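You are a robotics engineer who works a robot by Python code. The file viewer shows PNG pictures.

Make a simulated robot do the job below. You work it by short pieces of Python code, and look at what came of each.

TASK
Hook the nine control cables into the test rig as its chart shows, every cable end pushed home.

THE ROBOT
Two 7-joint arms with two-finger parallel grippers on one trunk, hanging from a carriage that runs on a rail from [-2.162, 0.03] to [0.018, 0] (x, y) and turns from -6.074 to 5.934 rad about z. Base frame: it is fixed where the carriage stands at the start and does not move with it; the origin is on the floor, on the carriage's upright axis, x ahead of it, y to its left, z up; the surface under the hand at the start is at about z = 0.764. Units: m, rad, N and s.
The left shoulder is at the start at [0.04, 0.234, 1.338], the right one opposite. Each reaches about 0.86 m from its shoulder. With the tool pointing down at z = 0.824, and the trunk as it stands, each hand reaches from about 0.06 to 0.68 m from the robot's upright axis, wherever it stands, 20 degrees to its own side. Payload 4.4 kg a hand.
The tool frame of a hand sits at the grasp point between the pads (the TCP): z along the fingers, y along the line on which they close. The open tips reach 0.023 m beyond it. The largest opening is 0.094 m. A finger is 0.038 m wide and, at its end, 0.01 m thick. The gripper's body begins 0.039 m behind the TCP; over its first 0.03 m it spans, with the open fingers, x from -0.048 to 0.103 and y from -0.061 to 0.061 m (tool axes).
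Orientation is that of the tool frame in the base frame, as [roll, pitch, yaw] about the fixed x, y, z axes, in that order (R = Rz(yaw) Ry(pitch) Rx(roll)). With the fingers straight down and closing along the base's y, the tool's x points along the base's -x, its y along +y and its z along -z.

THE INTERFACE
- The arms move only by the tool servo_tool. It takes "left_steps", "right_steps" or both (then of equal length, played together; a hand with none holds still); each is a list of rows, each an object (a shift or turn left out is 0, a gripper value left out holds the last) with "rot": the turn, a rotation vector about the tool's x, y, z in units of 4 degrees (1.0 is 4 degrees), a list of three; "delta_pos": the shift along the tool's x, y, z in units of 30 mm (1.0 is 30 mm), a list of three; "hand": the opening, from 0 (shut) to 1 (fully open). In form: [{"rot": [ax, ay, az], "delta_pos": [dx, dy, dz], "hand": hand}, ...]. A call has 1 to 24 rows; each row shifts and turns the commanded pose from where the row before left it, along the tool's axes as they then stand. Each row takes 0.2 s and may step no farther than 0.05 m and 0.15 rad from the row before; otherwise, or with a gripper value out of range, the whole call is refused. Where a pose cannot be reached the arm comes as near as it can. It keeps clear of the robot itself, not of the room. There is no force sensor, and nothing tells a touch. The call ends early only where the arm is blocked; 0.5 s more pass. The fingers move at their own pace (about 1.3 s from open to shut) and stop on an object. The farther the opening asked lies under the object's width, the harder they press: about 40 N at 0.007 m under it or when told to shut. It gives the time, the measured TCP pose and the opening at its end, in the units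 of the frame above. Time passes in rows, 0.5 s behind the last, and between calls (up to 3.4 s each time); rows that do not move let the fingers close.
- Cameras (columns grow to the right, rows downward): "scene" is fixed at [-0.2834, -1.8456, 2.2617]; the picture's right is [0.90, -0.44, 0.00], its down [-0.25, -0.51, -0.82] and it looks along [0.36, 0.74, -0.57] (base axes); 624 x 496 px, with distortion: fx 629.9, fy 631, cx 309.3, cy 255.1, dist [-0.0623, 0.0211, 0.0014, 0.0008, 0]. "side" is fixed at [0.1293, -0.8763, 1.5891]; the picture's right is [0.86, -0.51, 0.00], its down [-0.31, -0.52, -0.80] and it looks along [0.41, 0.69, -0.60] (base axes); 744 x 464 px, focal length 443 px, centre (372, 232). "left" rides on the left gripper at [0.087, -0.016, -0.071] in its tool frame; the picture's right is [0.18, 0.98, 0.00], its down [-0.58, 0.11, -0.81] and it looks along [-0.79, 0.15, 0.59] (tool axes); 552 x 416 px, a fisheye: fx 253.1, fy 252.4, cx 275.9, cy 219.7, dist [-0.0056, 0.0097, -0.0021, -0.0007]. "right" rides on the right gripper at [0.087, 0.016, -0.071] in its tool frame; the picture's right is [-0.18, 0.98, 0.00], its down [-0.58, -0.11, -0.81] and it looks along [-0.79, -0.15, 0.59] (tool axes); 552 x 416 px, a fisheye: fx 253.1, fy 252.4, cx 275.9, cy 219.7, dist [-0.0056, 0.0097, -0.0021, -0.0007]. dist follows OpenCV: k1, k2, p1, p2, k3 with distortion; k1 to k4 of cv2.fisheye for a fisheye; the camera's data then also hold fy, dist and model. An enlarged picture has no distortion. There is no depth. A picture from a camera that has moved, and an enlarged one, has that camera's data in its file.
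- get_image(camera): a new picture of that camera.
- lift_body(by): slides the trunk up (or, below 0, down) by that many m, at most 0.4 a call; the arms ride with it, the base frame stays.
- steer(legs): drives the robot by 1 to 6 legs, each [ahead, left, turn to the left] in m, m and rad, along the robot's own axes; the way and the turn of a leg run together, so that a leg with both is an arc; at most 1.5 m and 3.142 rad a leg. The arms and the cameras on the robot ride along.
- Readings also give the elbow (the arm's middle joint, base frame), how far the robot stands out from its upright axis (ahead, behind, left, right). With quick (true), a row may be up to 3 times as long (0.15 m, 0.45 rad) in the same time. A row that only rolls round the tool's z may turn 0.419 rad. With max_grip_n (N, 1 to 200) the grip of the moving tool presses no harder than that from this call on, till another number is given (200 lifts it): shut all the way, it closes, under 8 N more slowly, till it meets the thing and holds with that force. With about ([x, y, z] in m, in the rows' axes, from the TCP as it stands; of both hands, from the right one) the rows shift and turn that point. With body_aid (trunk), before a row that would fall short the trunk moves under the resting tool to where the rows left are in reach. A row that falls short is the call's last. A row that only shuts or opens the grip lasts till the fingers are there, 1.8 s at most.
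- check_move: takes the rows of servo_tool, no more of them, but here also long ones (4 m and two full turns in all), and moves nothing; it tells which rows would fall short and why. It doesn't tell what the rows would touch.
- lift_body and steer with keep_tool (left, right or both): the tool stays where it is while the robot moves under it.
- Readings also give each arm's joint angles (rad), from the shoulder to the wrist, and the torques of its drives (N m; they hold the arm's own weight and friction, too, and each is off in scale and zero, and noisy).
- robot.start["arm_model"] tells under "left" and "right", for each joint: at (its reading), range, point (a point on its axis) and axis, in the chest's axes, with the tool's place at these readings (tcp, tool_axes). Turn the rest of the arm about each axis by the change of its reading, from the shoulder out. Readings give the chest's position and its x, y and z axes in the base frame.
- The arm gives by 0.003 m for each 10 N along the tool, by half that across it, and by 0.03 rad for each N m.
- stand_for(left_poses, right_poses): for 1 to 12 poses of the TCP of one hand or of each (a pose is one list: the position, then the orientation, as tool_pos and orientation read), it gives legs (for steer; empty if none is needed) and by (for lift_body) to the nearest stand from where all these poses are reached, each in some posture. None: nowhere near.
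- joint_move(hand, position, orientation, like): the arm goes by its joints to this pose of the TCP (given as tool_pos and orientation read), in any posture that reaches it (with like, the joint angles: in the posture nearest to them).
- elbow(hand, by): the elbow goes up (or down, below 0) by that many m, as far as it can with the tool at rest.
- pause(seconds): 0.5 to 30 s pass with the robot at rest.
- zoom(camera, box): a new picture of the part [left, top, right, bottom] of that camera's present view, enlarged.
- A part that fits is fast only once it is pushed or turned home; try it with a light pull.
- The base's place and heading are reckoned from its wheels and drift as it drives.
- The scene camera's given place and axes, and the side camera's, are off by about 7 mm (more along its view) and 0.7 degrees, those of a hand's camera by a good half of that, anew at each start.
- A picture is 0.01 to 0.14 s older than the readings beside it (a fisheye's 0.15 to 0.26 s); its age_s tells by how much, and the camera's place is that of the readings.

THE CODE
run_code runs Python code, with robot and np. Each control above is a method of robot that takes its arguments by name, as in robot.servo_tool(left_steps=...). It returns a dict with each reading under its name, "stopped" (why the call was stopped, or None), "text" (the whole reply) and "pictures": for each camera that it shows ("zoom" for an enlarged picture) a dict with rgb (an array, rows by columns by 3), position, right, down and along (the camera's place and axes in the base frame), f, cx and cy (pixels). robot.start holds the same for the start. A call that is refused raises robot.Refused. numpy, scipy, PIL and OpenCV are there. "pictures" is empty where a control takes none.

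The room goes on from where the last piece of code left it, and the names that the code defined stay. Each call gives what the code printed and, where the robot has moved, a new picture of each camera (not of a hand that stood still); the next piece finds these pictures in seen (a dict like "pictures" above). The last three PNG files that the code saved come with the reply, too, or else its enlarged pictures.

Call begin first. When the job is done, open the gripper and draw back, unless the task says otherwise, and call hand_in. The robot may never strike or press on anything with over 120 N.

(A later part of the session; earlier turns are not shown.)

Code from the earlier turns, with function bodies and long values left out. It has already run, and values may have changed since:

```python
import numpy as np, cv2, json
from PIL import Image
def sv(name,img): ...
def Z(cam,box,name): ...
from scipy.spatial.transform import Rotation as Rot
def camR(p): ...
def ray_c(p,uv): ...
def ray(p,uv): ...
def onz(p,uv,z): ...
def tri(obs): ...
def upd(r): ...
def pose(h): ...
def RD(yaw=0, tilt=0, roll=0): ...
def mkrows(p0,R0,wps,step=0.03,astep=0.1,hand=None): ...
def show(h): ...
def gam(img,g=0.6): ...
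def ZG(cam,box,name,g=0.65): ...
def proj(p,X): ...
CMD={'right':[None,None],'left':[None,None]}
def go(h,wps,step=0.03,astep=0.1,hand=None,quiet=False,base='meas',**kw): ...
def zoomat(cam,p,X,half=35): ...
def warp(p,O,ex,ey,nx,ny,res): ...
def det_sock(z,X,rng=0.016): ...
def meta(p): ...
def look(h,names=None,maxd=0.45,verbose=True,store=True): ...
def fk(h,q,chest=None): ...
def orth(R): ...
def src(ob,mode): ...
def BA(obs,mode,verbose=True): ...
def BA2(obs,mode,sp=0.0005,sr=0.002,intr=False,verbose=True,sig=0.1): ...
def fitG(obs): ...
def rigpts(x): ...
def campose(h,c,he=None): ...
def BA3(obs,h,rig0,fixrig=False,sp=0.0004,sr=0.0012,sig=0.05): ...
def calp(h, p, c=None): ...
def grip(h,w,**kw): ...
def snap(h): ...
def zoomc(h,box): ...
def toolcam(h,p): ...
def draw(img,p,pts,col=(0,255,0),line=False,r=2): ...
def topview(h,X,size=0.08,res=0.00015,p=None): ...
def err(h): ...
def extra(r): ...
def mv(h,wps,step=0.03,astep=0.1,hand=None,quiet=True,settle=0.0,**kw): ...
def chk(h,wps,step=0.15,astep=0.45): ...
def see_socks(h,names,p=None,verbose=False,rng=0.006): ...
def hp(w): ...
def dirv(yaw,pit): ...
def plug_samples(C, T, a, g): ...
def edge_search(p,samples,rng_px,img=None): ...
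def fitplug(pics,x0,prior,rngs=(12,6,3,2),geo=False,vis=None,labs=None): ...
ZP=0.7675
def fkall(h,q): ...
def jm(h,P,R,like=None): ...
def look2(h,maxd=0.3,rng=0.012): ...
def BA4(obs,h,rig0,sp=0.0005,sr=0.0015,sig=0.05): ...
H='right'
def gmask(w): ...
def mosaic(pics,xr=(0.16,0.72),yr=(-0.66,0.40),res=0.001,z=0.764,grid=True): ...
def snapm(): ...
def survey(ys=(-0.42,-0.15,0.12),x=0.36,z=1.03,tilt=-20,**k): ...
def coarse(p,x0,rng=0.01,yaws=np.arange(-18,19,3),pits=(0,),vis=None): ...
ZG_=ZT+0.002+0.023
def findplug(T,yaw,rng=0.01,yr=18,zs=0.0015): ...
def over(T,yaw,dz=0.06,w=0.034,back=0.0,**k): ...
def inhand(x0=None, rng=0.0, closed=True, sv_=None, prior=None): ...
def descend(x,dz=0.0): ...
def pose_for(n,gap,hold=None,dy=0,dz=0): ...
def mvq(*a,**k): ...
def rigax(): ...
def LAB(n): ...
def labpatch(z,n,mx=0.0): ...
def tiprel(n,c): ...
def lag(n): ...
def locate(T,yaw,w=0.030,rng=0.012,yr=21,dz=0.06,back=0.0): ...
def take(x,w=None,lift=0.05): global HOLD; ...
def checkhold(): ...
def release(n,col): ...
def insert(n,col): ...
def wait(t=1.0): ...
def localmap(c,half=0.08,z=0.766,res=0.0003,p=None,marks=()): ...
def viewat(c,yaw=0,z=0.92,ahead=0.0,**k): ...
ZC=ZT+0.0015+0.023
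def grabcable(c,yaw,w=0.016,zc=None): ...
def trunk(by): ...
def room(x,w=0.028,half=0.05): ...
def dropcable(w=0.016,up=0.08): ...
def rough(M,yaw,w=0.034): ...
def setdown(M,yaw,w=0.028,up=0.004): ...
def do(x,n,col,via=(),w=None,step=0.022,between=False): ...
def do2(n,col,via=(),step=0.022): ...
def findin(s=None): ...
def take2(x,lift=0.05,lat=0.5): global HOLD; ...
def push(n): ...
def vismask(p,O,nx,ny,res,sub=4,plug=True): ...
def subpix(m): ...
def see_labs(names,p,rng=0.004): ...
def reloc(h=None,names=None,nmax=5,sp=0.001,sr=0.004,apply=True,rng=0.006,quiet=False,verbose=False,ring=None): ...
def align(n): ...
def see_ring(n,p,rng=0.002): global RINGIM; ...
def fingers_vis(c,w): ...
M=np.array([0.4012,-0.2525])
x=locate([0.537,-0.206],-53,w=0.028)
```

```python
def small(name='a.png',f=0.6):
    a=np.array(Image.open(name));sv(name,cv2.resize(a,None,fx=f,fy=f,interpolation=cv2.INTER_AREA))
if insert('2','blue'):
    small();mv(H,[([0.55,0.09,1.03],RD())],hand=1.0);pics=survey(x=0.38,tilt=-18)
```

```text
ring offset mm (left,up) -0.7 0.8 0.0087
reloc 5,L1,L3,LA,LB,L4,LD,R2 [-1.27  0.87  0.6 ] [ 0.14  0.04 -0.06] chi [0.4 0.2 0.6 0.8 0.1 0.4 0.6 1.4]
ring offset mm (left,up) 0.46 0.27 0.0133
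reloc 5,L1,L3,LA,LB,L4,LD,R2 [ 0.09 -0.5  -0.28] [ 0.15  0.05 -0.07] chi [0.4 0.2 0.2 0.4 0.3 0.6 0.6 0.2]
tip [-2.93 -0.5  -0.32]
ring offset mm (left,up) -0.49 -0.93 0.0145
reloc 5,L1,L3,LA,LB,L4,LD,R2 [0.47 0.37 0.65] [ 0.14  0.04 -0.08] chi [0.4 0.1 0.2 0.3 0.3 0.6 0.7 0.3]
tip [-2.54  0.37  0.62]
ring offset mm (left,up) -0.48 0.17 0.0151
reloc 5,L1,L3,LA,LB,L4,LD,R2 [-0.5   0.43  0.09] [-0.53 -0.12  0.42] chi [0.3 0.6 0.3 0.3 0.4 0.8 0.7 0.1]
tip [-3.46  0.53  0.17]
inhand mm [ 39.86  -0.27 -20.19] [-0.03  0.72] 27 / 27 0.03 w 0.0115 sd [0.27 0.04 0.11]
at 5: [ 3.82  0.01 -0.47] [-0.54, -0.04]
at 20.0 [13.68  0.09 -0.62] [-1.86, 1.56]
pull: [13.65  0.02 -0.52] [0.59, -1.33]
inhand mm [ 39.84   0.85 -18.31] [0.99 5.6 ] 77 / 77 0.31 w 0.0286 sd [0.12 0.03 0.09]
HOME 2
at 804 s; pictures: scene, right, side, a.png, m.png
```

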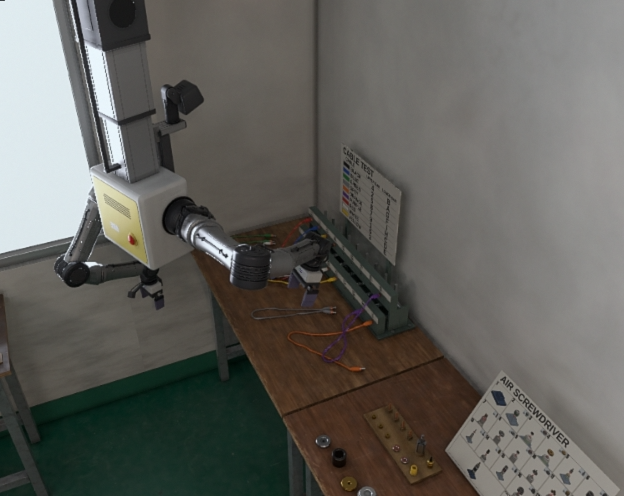

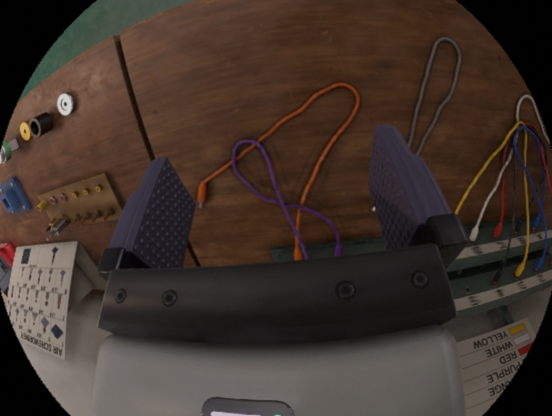

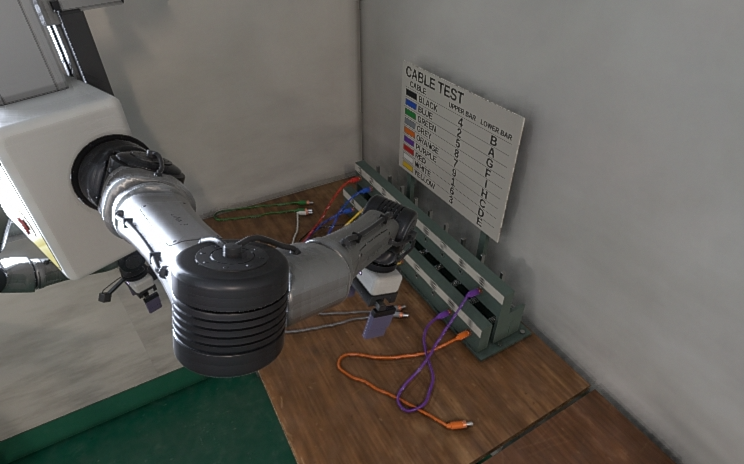

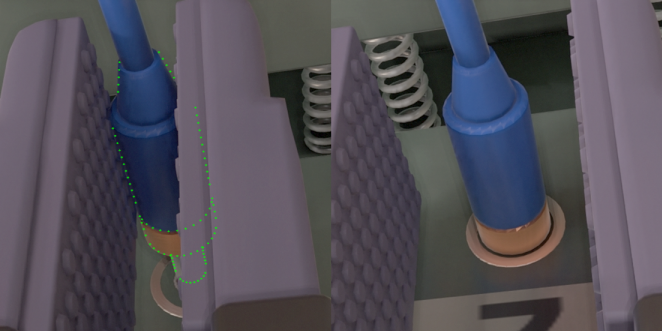

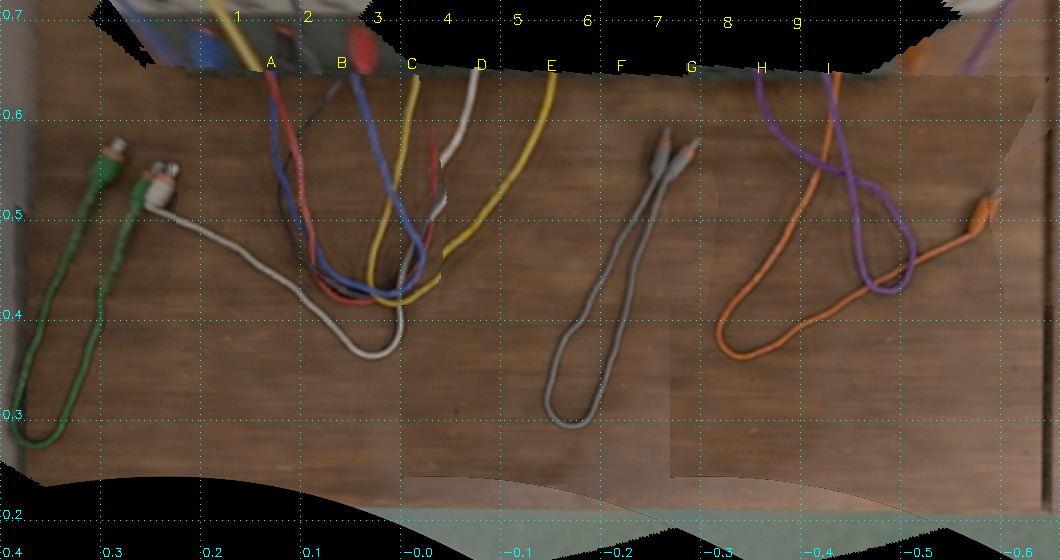

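```python
mv(H,[([0.52,-0.25,0.96],RD(0,5))],step=0.04,settle=0.6);reloc(sp=0.002)
viewat([0.44,-0.22],-20,z=0.90,ahead=0.01,hand=0.06/0.094)
sv('b.png',localmap([0.48,-0.23],0.10,res=0.00035,z=0.7635,marks=[([0.44,-0.2],-25,0.013)]))
```

```text
reloc 7,6,F,8,G [ 0.32  0.13 -1.01] [ 0.24  0.14 -0.24] chi [0.3 0.4 0.4 0.2 0.1]
at 808 s; pictures: scene, right, side, b.png
```

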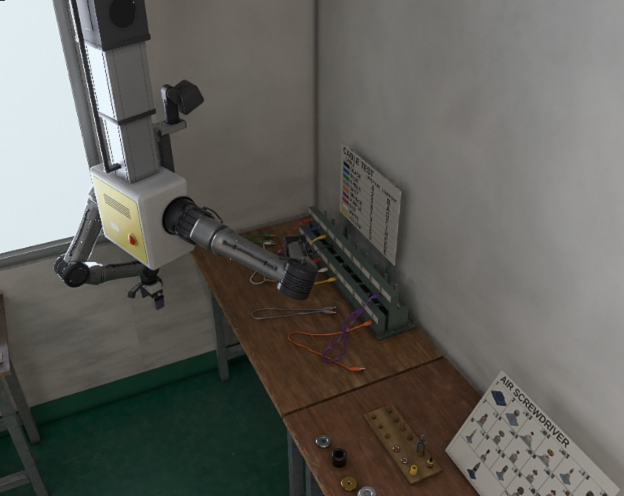

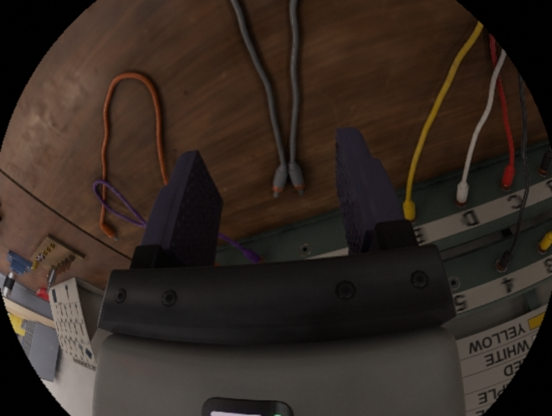

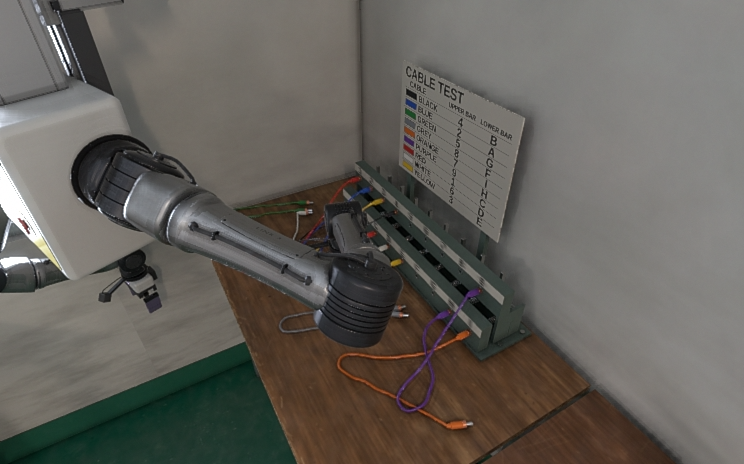

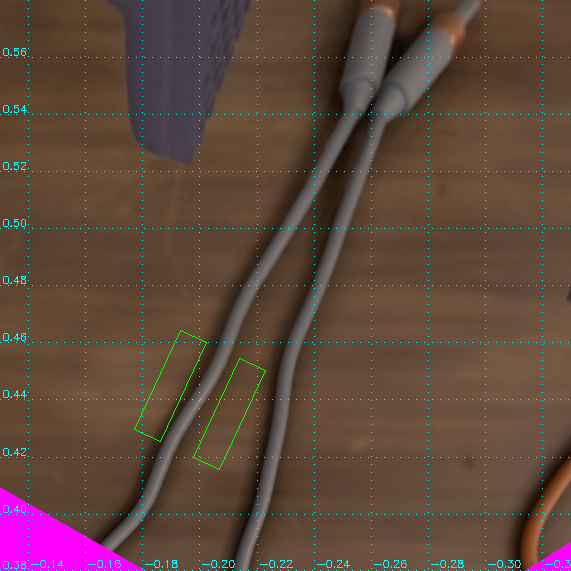

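```python
if grabcable([0.44,-0.2],-27,w=0.014):
    mv(H,[([0.44,-0.2,ZC+0.002],RD(-27)),([0.415,-0.17,ZC+0.002],RD(-17))],step=0.006,settle=0.8)
    dropcable(0.012)
    viewat([0.48,-0.23],-10,z=0.92,hand=0.08/0.094);sv('a.png',localmap([0.52,-0.24],0.09,z=0.767,res=0.00035))
```

```text
w 0.0041 (array([ 0.5, -0.7,  0.1]), array([-0.13, -0.06,  0.09]))
at 820 s; pictures: scene, right, side, a.png
```

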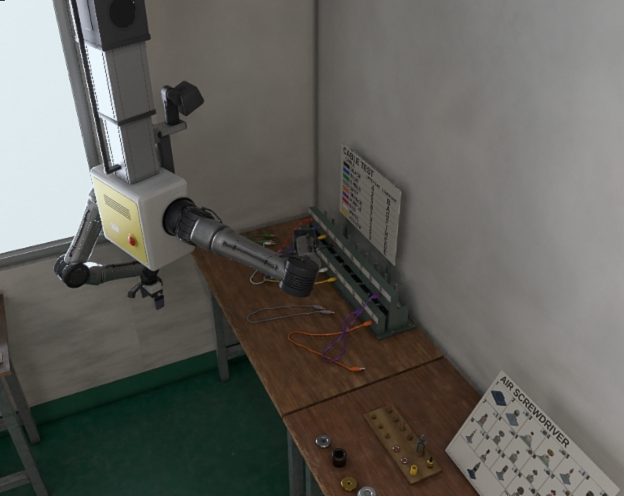

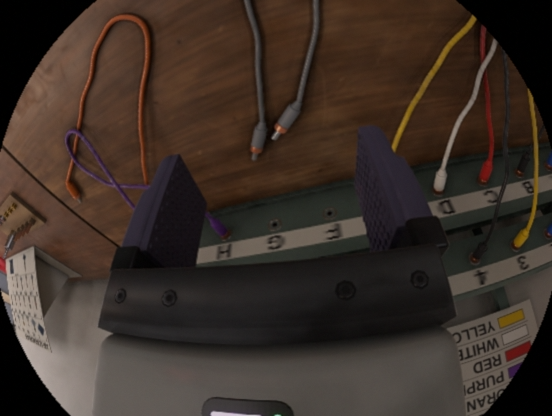

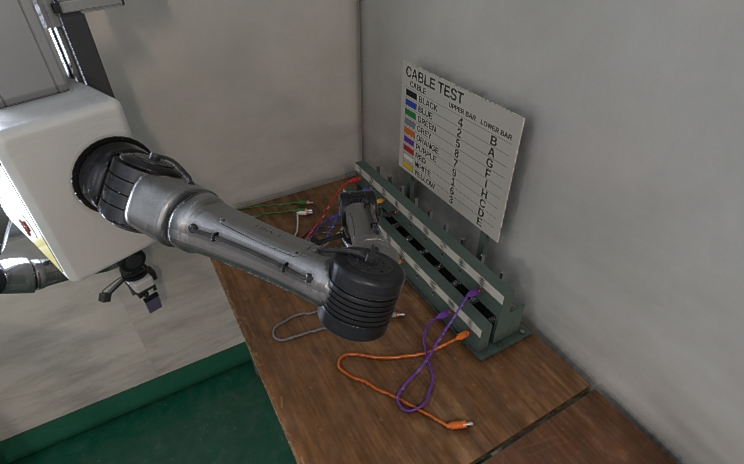

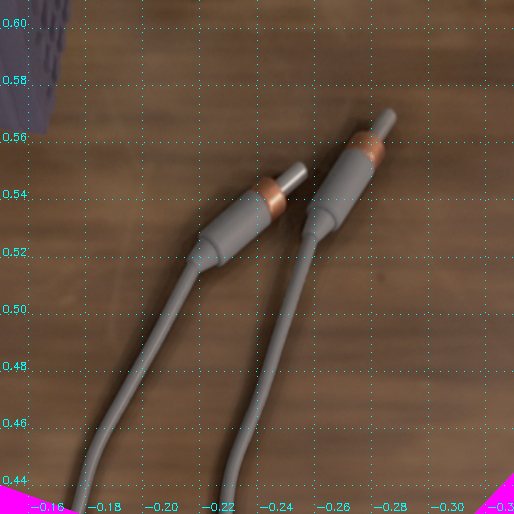

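```python
x=locate([0.551,-0.257],-50,w=0.028)
M=x[:2]-dirv(x[3],0)[:2]*0.042
sv('c.png',localmap(M,0.04,res=0.00025,z=0.766,marks=[(M,np.degrees(x[3])+3,0.02)]))
if rough(M,np.degrees(x[3])+3,0.020):
    setdown([0.535,-0.20],-25);x=findin(0.042)
    if do(x,'F','grey',via=[([0.56,-0.21,0.85],RD(-10))],between=True):
        mv(H,[([0.54,-0.25,0.96],RD())],hand=1.0)
        viewat([0.46,-0.28],0,z=0.96);sv('b.png',localmap([0.52,-0.30],0.12,z=0.767,res=0.00045))
```

```text
reloc F,LE,LF [ 0.47 -0.8  -0.22] [-0.25 -0.12  0.1 ] chi [0.4 0.9 0.5]
plug [ 0.5503 -0.2562  0.7672] [-49.    0.1] score 0.0108 89 / 89 0.02
rough w 0.0116 (array([-0.1692,  0.3609,  0.    ]), array([ 0.1 , -0.03, -0.09]))
plug [ 0.5743 -0.2181  0.7671] [-24.7   0.3] score 0.0108 89 / 89 0.2
inhand mm [ 39.32   0.25 -18.92] [0.37 0.24] 88 / 88 0.04 w 0.0286 sd [0.11 0.02 0.07]
inhand mm [ 39.39  -0.19 -19.29] [-0.18 -0.63] 27 / 27 0.19 w 0.0116 sd [0.29 0.04 0.12]
ring offset mm (left,up) 0.07 0.52 0.0088
reloc G,LE,LG,LD,LH,LI,RF [ 0.23 -0.16 -0.19] [ 0.2  -0.09 -0.02] chi [0.4 0.3 0.7 0.4 0.3 0.2 2.5]
ring offset mm (left,up) -0.69 -0.07 0.0164
reloc G,LE,LG,LD,LH,LI,RF [-0.18  0.6   0.08] [ 0.2  -0.09 -0.01] chi [0.6 0.1 0.8 0.2 0.3 0.2 0.3]
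tip [-3.16  0.66  0.14]
ring offset mm (left,up) 0.55 -0.22 0.0138
reloc G,LE,LG,LD,LH,LI,RF [ 0.37 -0.53  0.01] [-0.24  0.08 -0.  ] chi [0.6 0.2 0.8 0.2 0.3 0.3 0.1]
tip [-2.65 -0.61 -0.04]
ring offset mm (left,up) 0.27 0.57 0.0146
reloc G,LE,LG,LD,LH,LI,RF [-0.58 -0.08 -0.11] [-0.24  0.09  0.  ] chi [0.6 0.2 0.6 0.1 0.5 0.2 0.2]
tip [-3.61 -0.17 -0.17]
inhand mm [ 39.68  -0.27 -19.11] [-0.22  0.18] 27 / 27 0.04 w 0.0116 sd [0.28 0.04 0.12]
at 5: [ 3.06  0.19 -0.25] [-0.36, -0.04]
at 20.0 [13.31  0.1  -0.33] [-1.61, 1.41]
pull: [13.27  0.09 -0.22] [0.53, -0.84]
inhand mm [ 39.94  -0.1  -18.93] [0.1  0.98] 80 / 80 0.22 w 0.0286 sd [0.12 0.02 0.08]
HOME F
at 858 s; pictures: scene, right, side, c.png, a.png, b.png
```

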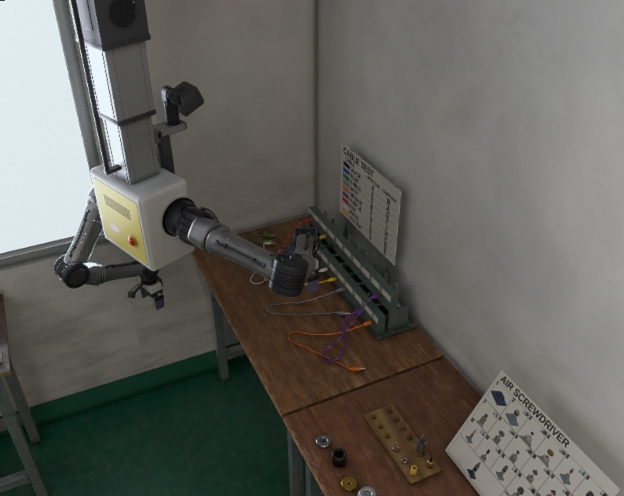

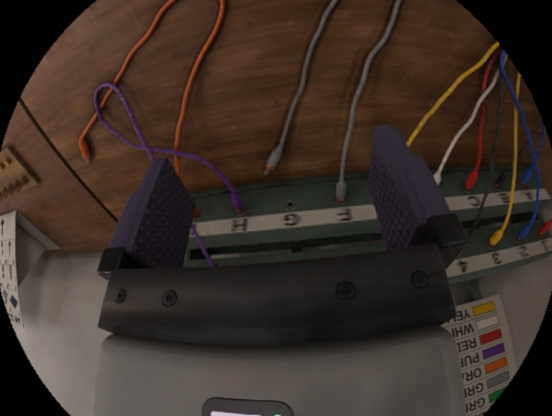

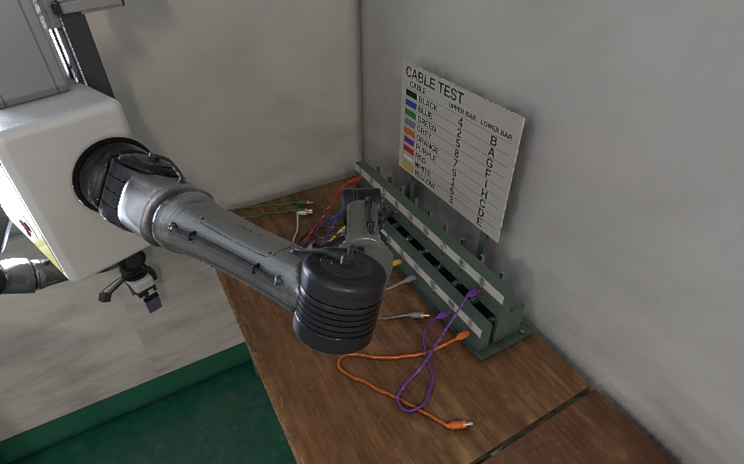

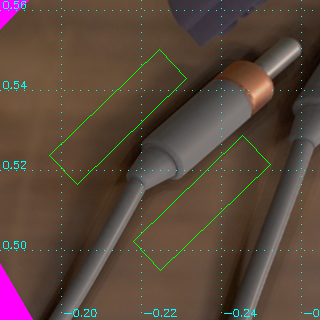

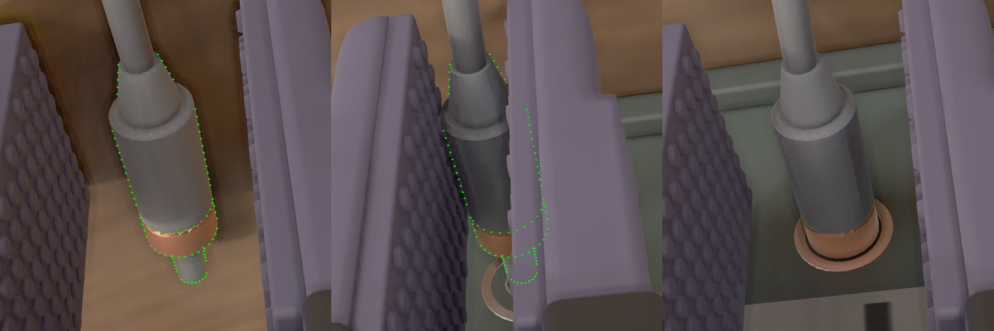

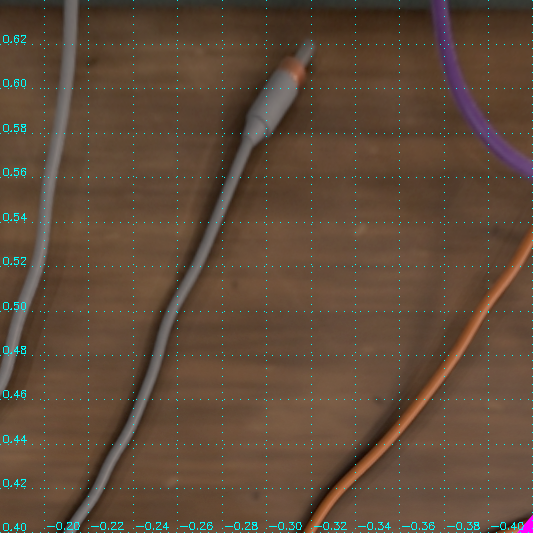

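```python
if grabcable([0.535,-0.277],-22,w=0.016):
    mv(H,[([0.535,-0.277,ZC+0.002],RD(-22)),([0.48,-0.275,ZC+0.002],RD(-28)),([0.405,-0.27,ZC+0.002],RD(-40))],step=0.01,settle=1.5)
    dropcable(0.012)
    mv(H,[([0.42,-0.25,0.98],RD(0))],hand=1.0);pics=survey(x=0.38,tilt=-18)
    small('a.png',0.4)
```

```text
w 0.0039 (array([ 0.3,  1.3, -1.8]), array([ 0.14, -0.06,  0.19]))
at 879 s; pictures: scene, right, side, m.png, a.png
```

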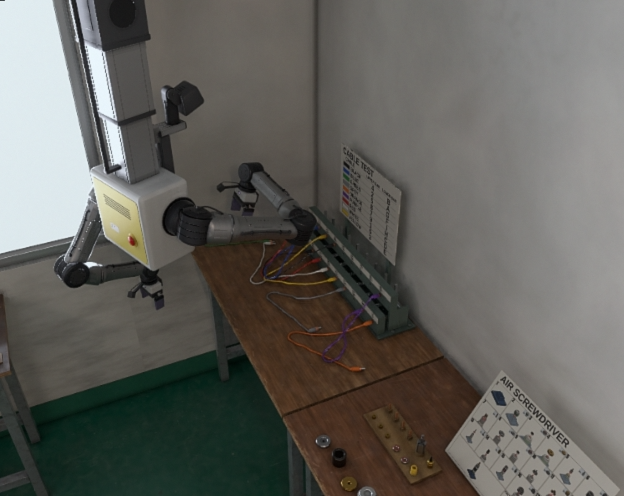

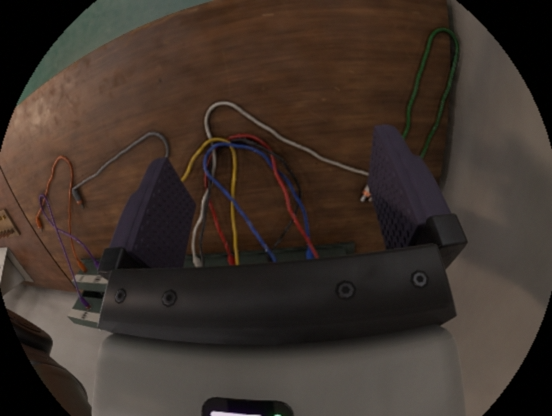

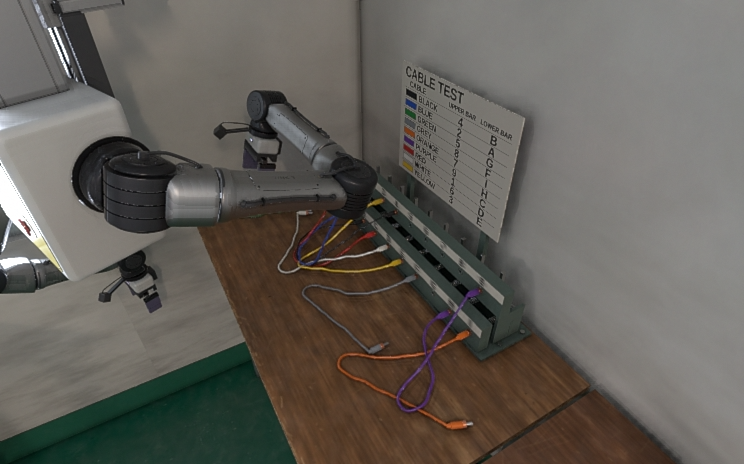

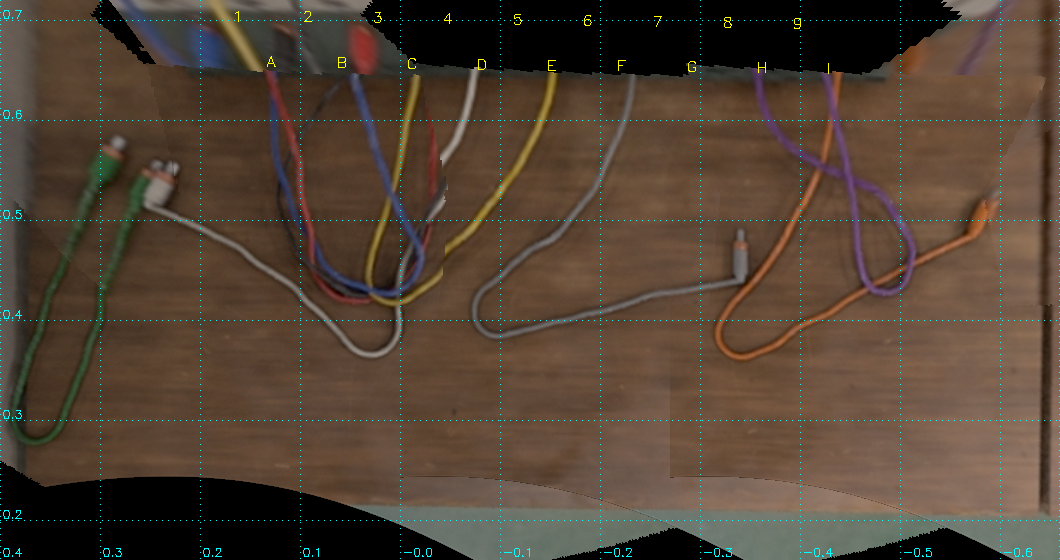

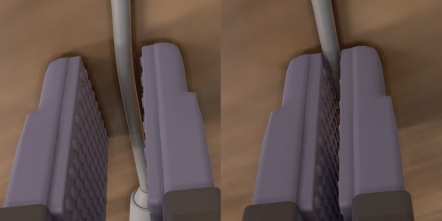

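```python
viewat([0.46,0.19],45,z=0.91,ahead=0.0,hand=0.07/0.094)
sv('b.png',localmap([0.50,0.21],0.10,res=0.00035,z=0.765,marks=[([0.475,0.165],60,0.018)]))
```

```text
right at [0.46 0.19 0.91] err [0.9 0.1 2.9] [ 0.27 -0.22  0.07] w 0.0698
at 882 s; pictures: scene, right, side, b.png
```

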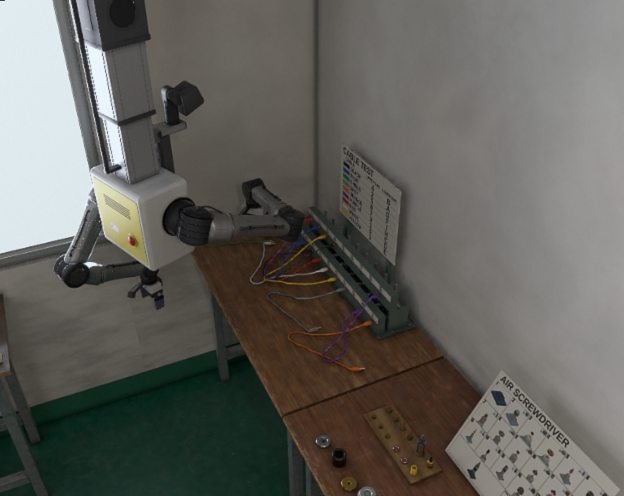

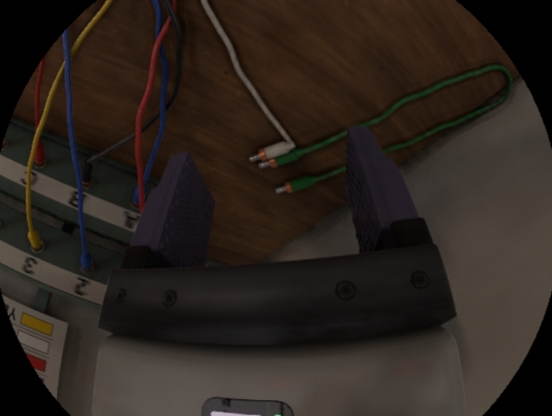

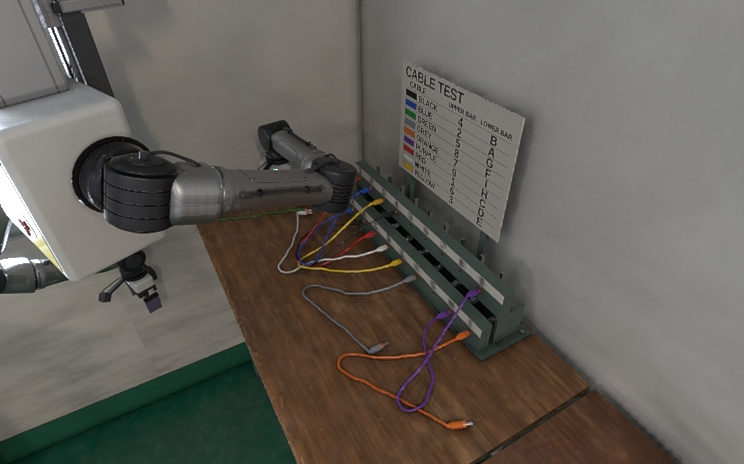

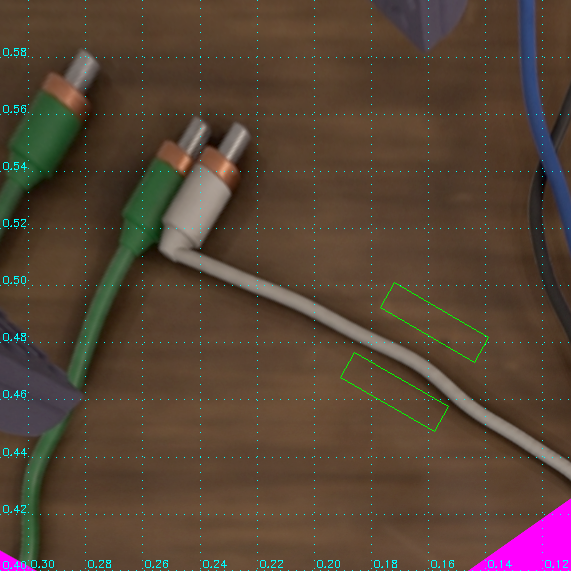

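```python
if grabcable([0.487,0.193],63,w=0.018):
    mv(H,[([0.487,0.193,ZC+0.002],RD(63)),([0.43,0.165,ZC+0.002],RD(66)),([0.37,0.135,ZC+0.002],RD(72))],step=0.01,settle=1.5)
    dropcable(0.012)
    viewat([0.36,0.17],40,z=0.92,hand=0.08/0.094);sv('a.png',localmap([0.41,0.21],0.10,z=0.767,res=0.0004))
```

```text
right at [0.487  0.193  0.8455] err [ 0.9 -0.2  2.9] [0.02 0.16 0.23] w 0.0179
w 0.0027 (array([0.8, 1.1, 2.4]), array([0.02, 0.16, 0.23]))
at 898 s; pictures: scene, right, side, a.png
```

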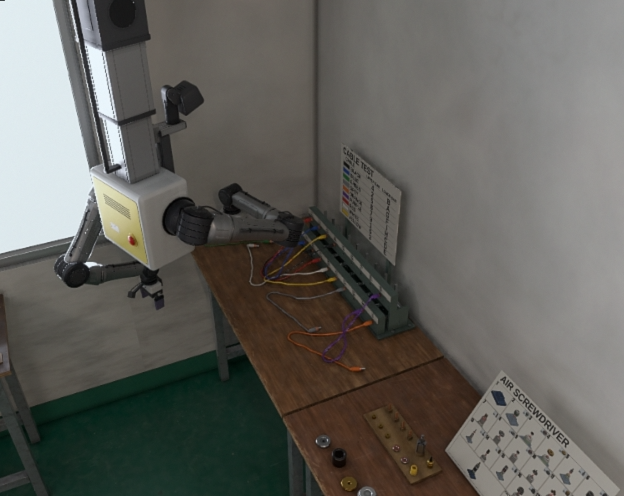

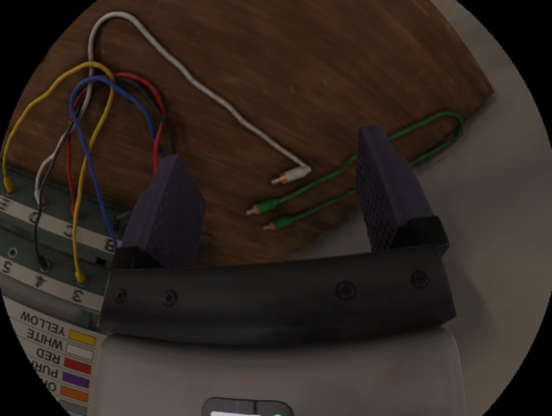

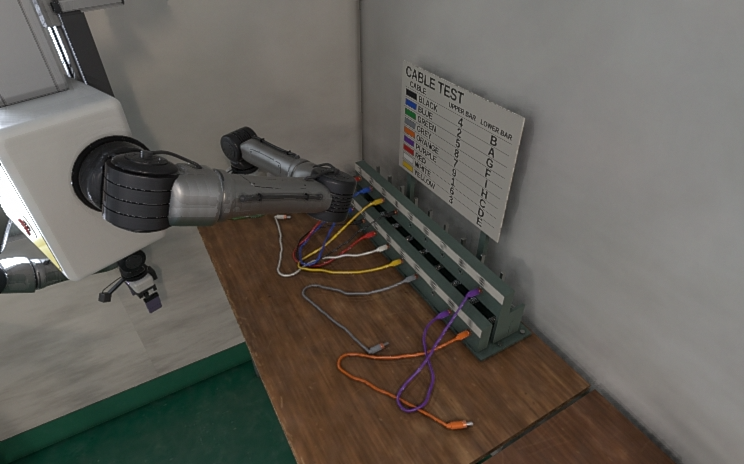

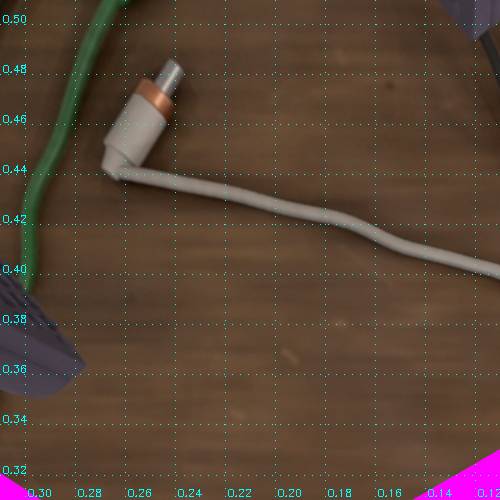

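```python
def sync(g=0.7):
    P,R=pose(H);CMD[H]=[CMD[H][0]+g*(P-CMD[H][0]),Rot.from_rotvec(0.4*Rot.from_matrix(R@CMD[H][1].T).as_rotvec()).as_matrix()@CMD[H][1]]
def locate(T,yaw,w=0.030,rng=0.012,yr=21,dz=0.06,back=0.0):
    over(np.array(T),yaw,w=w,dz=dz,back=back,step=0.035)
    if reloc(nmax=4) is None: sync()
    x,info,im=findplug(T,yaw,rng,yr);sv('a.png',im)
    if abs(x[4])<0.025 and info['inl']>0.9*info['n']>60 and abs(x[2]-0.767)<0.003:
        d=0.7*(0.767-x[2]);CMD[H][0]=CMD[H][0]+[0,0,d];x[2]+=d
    return x
sync()
print(chk(H,[([0.45,0.258,0.85],RD(-30)),([0.47,0.248,ZG_],RD(-30))]))
x=locate([0.485,0.239],-30,w=0.028)
M=x[:2]-dirv(x[3],0)[:2]*0.018
sv('b.png',localmap(M,0.045,res=0.00025,z=0.765,marks=[(M,np.degrees(x[3]),0.021)]));small()
```

```text
every row is in reach
no landmarks seen
plug [0.4856 0.2403 0.7666] [-32.2   0.3] score 0.0115 89 / 89 0.03
at 901 s; pictures: scene, right, side, b.png, a.png
```

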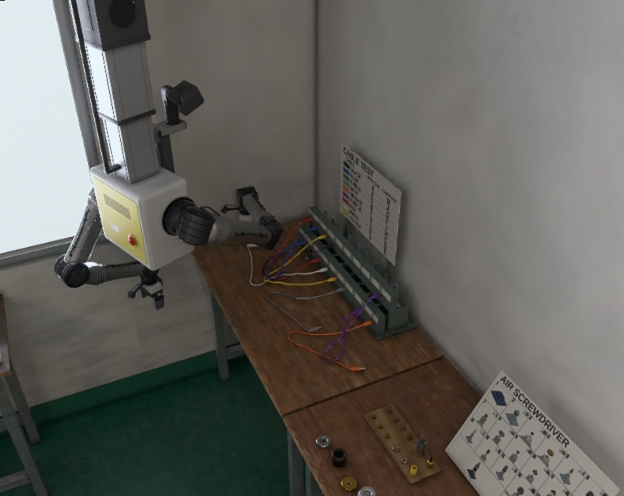

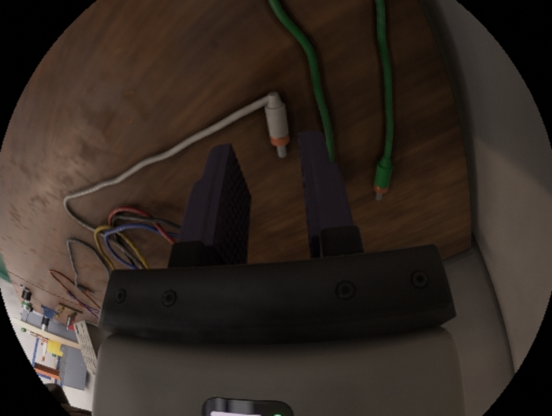

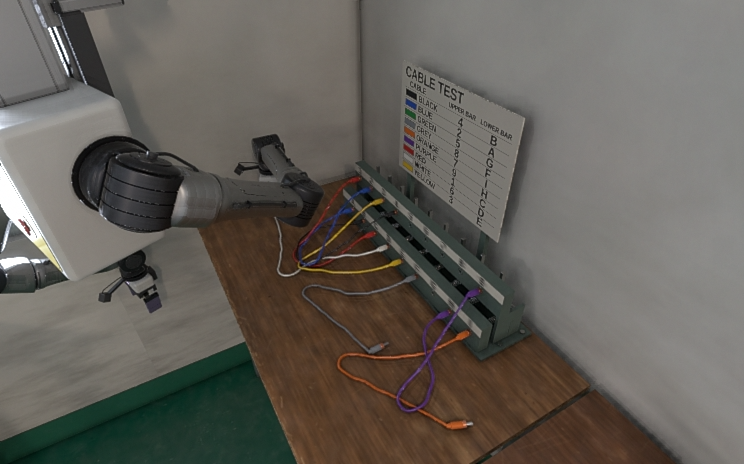

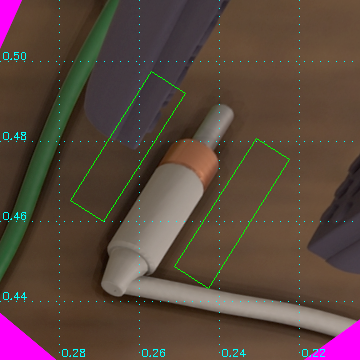

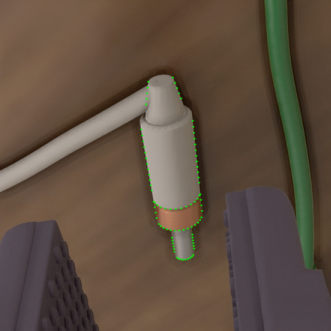

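```python
M=x[:2]-dirv(x[3],0)[:2]*0.016
if rough(M,np.degrees(x[3]),0.021):
    mv(H,[(np.r_[M,ZG_+0.005],RD(np.degrees(x[3]))),([0.44,0.21,ZG_+0.006],RD(30)),([0.41,0.17,ZG_+0.006],RD(70))],step=0.012,astep=0.1,settle=1.0)
    setdown([0.425,0.225],72);x=findin(0.016);small('b.png')
```

```text
rough w 0.0116 (array([-0.7885,  0.4047,  1.1   ]), array([-0.28, -0.16,  0.01]))
plug [0.419  0.2432 0.7691] [78.7  0.4] score 0.0063 35 / 36 0.38
at 916 s; pictures: scene, right, side, a.png, b.png
```

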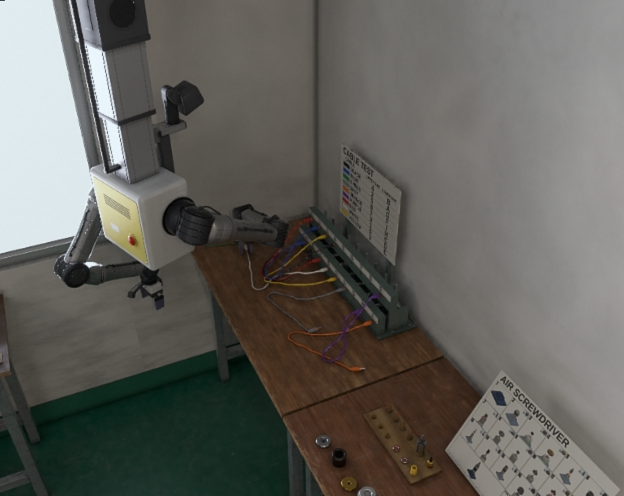

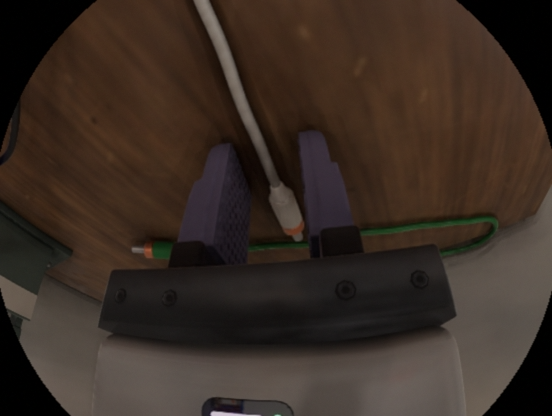

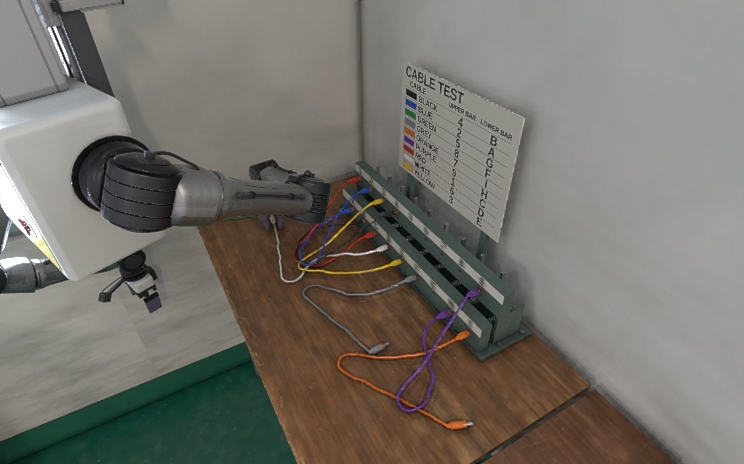

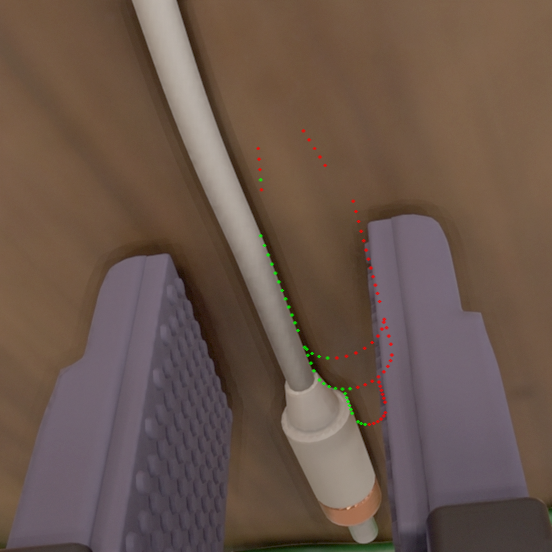

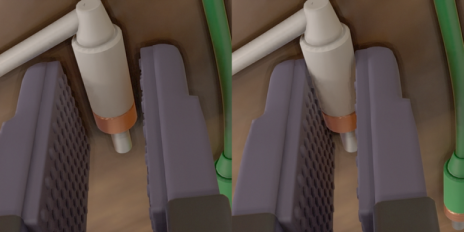

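```python
p=snap(H);T=onz(p,(298,239),ZP);J=onz(p,(277,187),ZP);print(T,J,np.degrees(np.arctan2(*(T-J)[1::-1])))
x,info,im=findplug(T[:2],np.degrees(np.arctan2(*(T-J)[1::-1])),0.008,12);sv('a.png',im)
```

```text
[0.4377 0.2831 0.7675] [0.4271 0.2338 0.7675] 77.96344734183062
plug [0.4373 0.283  0.7667] [78.8  0.5] score 0.0111 88 / 88 0.02
at 916 s; pictures: a.png
```

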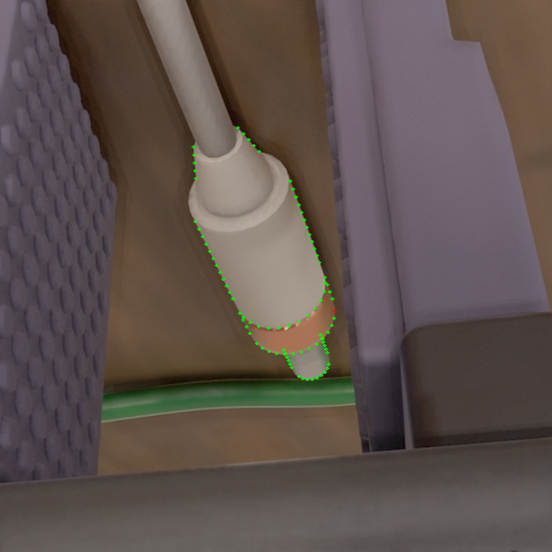

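```python
if take2(x):
    small();P,R=pose_for('6',0.03)
    wps=[([0.39,0.16,0.93],RD(70)),([0.38,0.0,0.98],RD(20)),([0.46,-0.15,0.98],RD(-25)),([0.56,-0.185,0.96],RD(-15)),(P+[0,0,0.03],R)]
    t=chk(H,wps+[pose_for('6',-0.025)]);print(t)
    if 'every row' in t: mv(H,wps,step=0.02,settle=1.0)
```

```text
inhand mm [ 39.49  -0.55 -18.89] [-0.06  0.54] 89 / 89 0.04 w 0.028 sd [0.11 0.02 0.07]
inhand mm [ 39.73  -0.06 -19.02] [0.11 0.32] 27 / 27 0.02 w 0.0114 sd [0.27 0.04 0.12]
every row is in reach
at 930 s; pictures: scene, right, side, a.png
```

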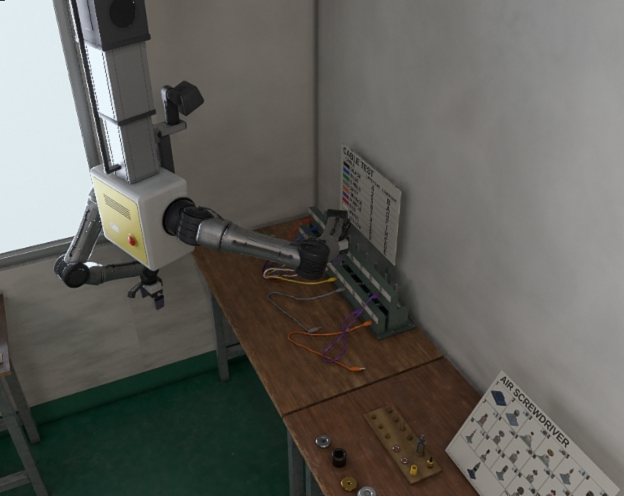

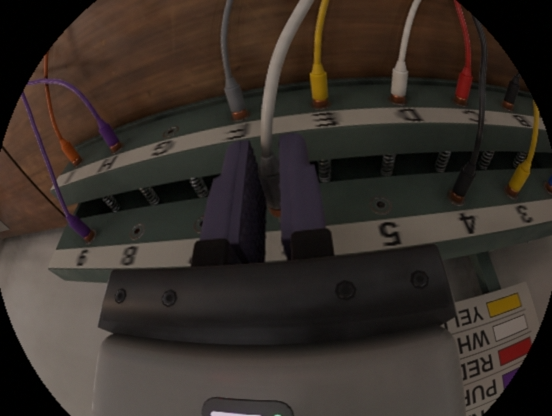

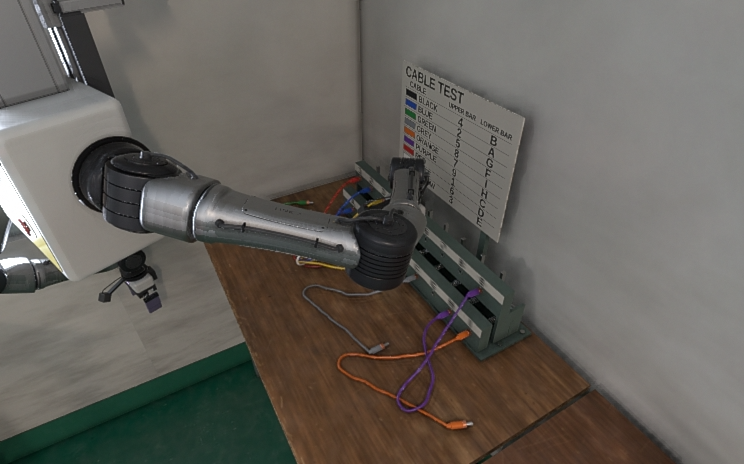

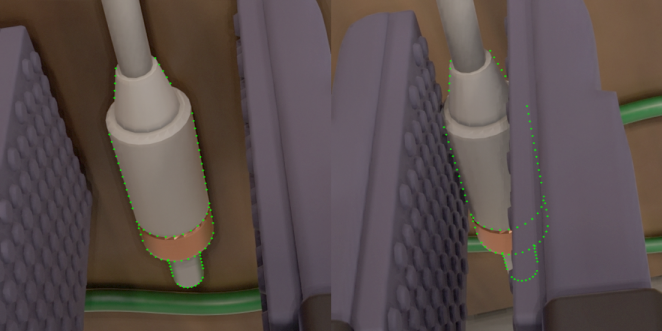

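```python
if insert('6','white'):
    small();mv(H,[([0.55,-0.15,1.03],RD()),([0.46,0.20,1.0],RD(-10))],hand=1.0,step=0.04)
    viewat([0.48,0.24],-10,z=0.92);reloc(sp=0.002);sv('b.png',localmap([0.53,0.28],0.09,z=0.767,res=0.0004))
```

```text
ring offset mm (left,up) -0.3 0.84 0.0086
reloc 5,7,8,G,R6 [-0.32  0.15 -0.2 ] [0.06 0.06 0.15] chi [0.1 0.4 0.5 0.5 1.3]
ring offset mm (left,up) 0.45 -0.02 0.0138
reloc 5,7,8,G,R6 [-0.61 -0.13  0.51] [ 0.12  0.07 -0.32] chi [0.1 0.7 0.2 0.3 0.2]
tip [-3.64 -0.32  0.47]
ring offset mm (left,up) 0.24 0.13 0.0143
reloc 5,7,8,G,R6 [ 0.08 -0.37 -0.58] [-0.1  -0.37  0.15] chi [0.2 0.6 0.3 0.1 0.2]
tip [-2.79 -0.3  -0.33]
inhand mm [ 39.7   -0.06 -19.04] [0.11 0.21] 27 / 27 0.03 w 0.0114 sd [0.27 0.04 0.11]
at 5: [4.11 0.09 0.06] [-0.34, 0.36]
at 20.0 [13.18  0.1  -0.13] [-1.72, 2.11]
pull: [13.15  0.07 -0.02] [0.69, -0.74]
inhand mm [ 39.05  -1.07 -18.82] [-0.09  0.33] 78 / 78 0.01 w 0.0284 sd [0.11 0.02 0.07]
HOME 6
reloc LA [0.47 0.7  1.  ] [-0.12  0.01 -0.1 ] chi [0.1]
at 950 s; pictures: scene, right, side, a.png, b.png
```

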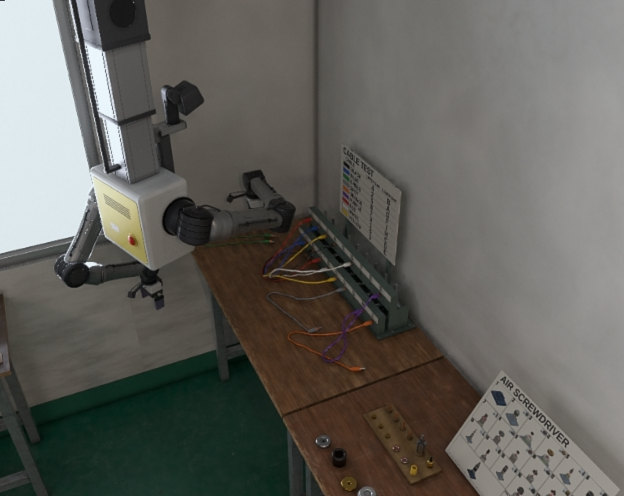

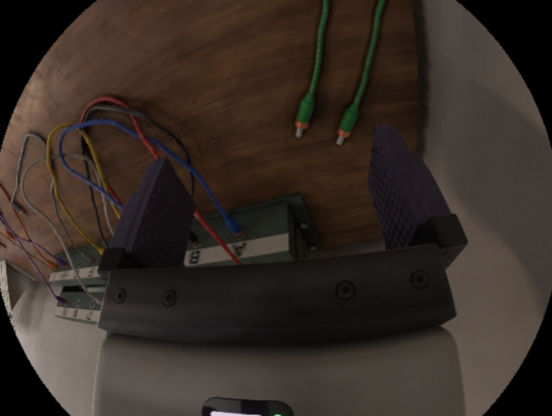

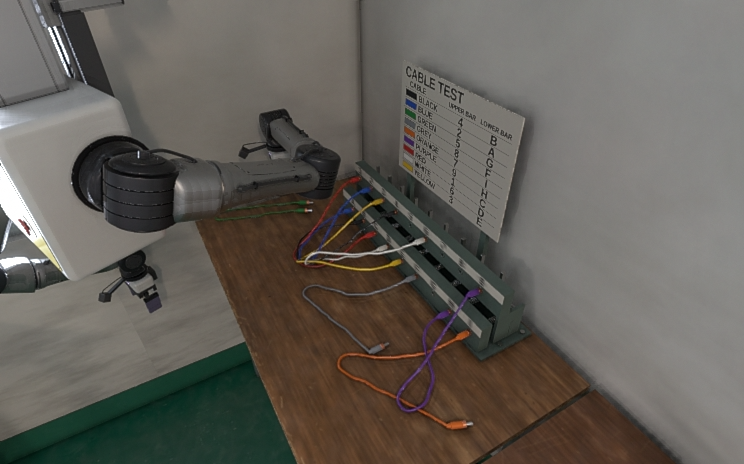

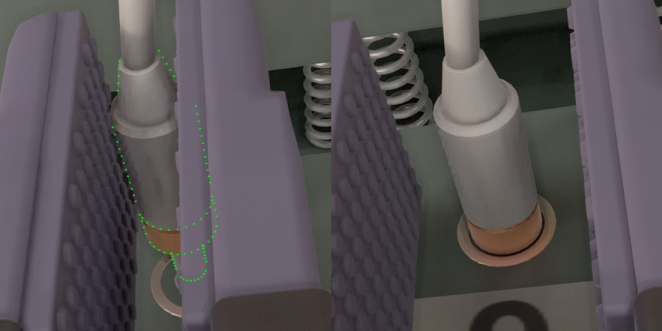

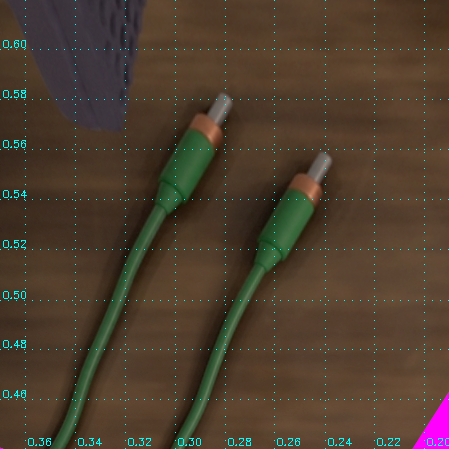

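```python
print(chk(H,[([0.523,0.2585,0.85],RD(-30)),([0.523,0.2585,ZG_],RD(-30))]))
x=locate([0.557,0.239],-30,w=0.028)
if take(x):
    small()
    mv(H,[([0.49,0.22,0.92],RD(-25)),([0.43,0.14,1.02],RD(-15))],step=0.02,settle=0.5)
    trunk(0.14);trunk(0.14)
    wps=[([0.38,0.03,1.30],RD(-15))];t=chk(H,wps);print(t)
    if 'every row' in t: mv(H,wps,step=0.012,settle=1.5)
```

```text
every row is in reach
no landmarks seen
plug [0.5567 0.2401 0.7669] [-30.8   0.6] score 0.0109 89 / 89 0.04
inhand mm [ 39.65   0.17 -18.8 ] [0.4  0.49] 89 / 89 0.03 w 0.028 sd [0.1  0.02 0.07]
inhand mm [ 40.04  -0.25 -19.23] [-0.08  0.33] 28 / 28 0.07 w 0.0115 sd [0.28 0.04 0.12]
chest [0.0006, -0.0014, 1.3625] d [-0.001  -0.0002  0.1406]
chest [0.0, 0.0006, 1.5022] d [ 0.0001 -0.0006  0.1398]
every row is in reach
at 972 s; pictures: scene, right, left, side, a.png
```

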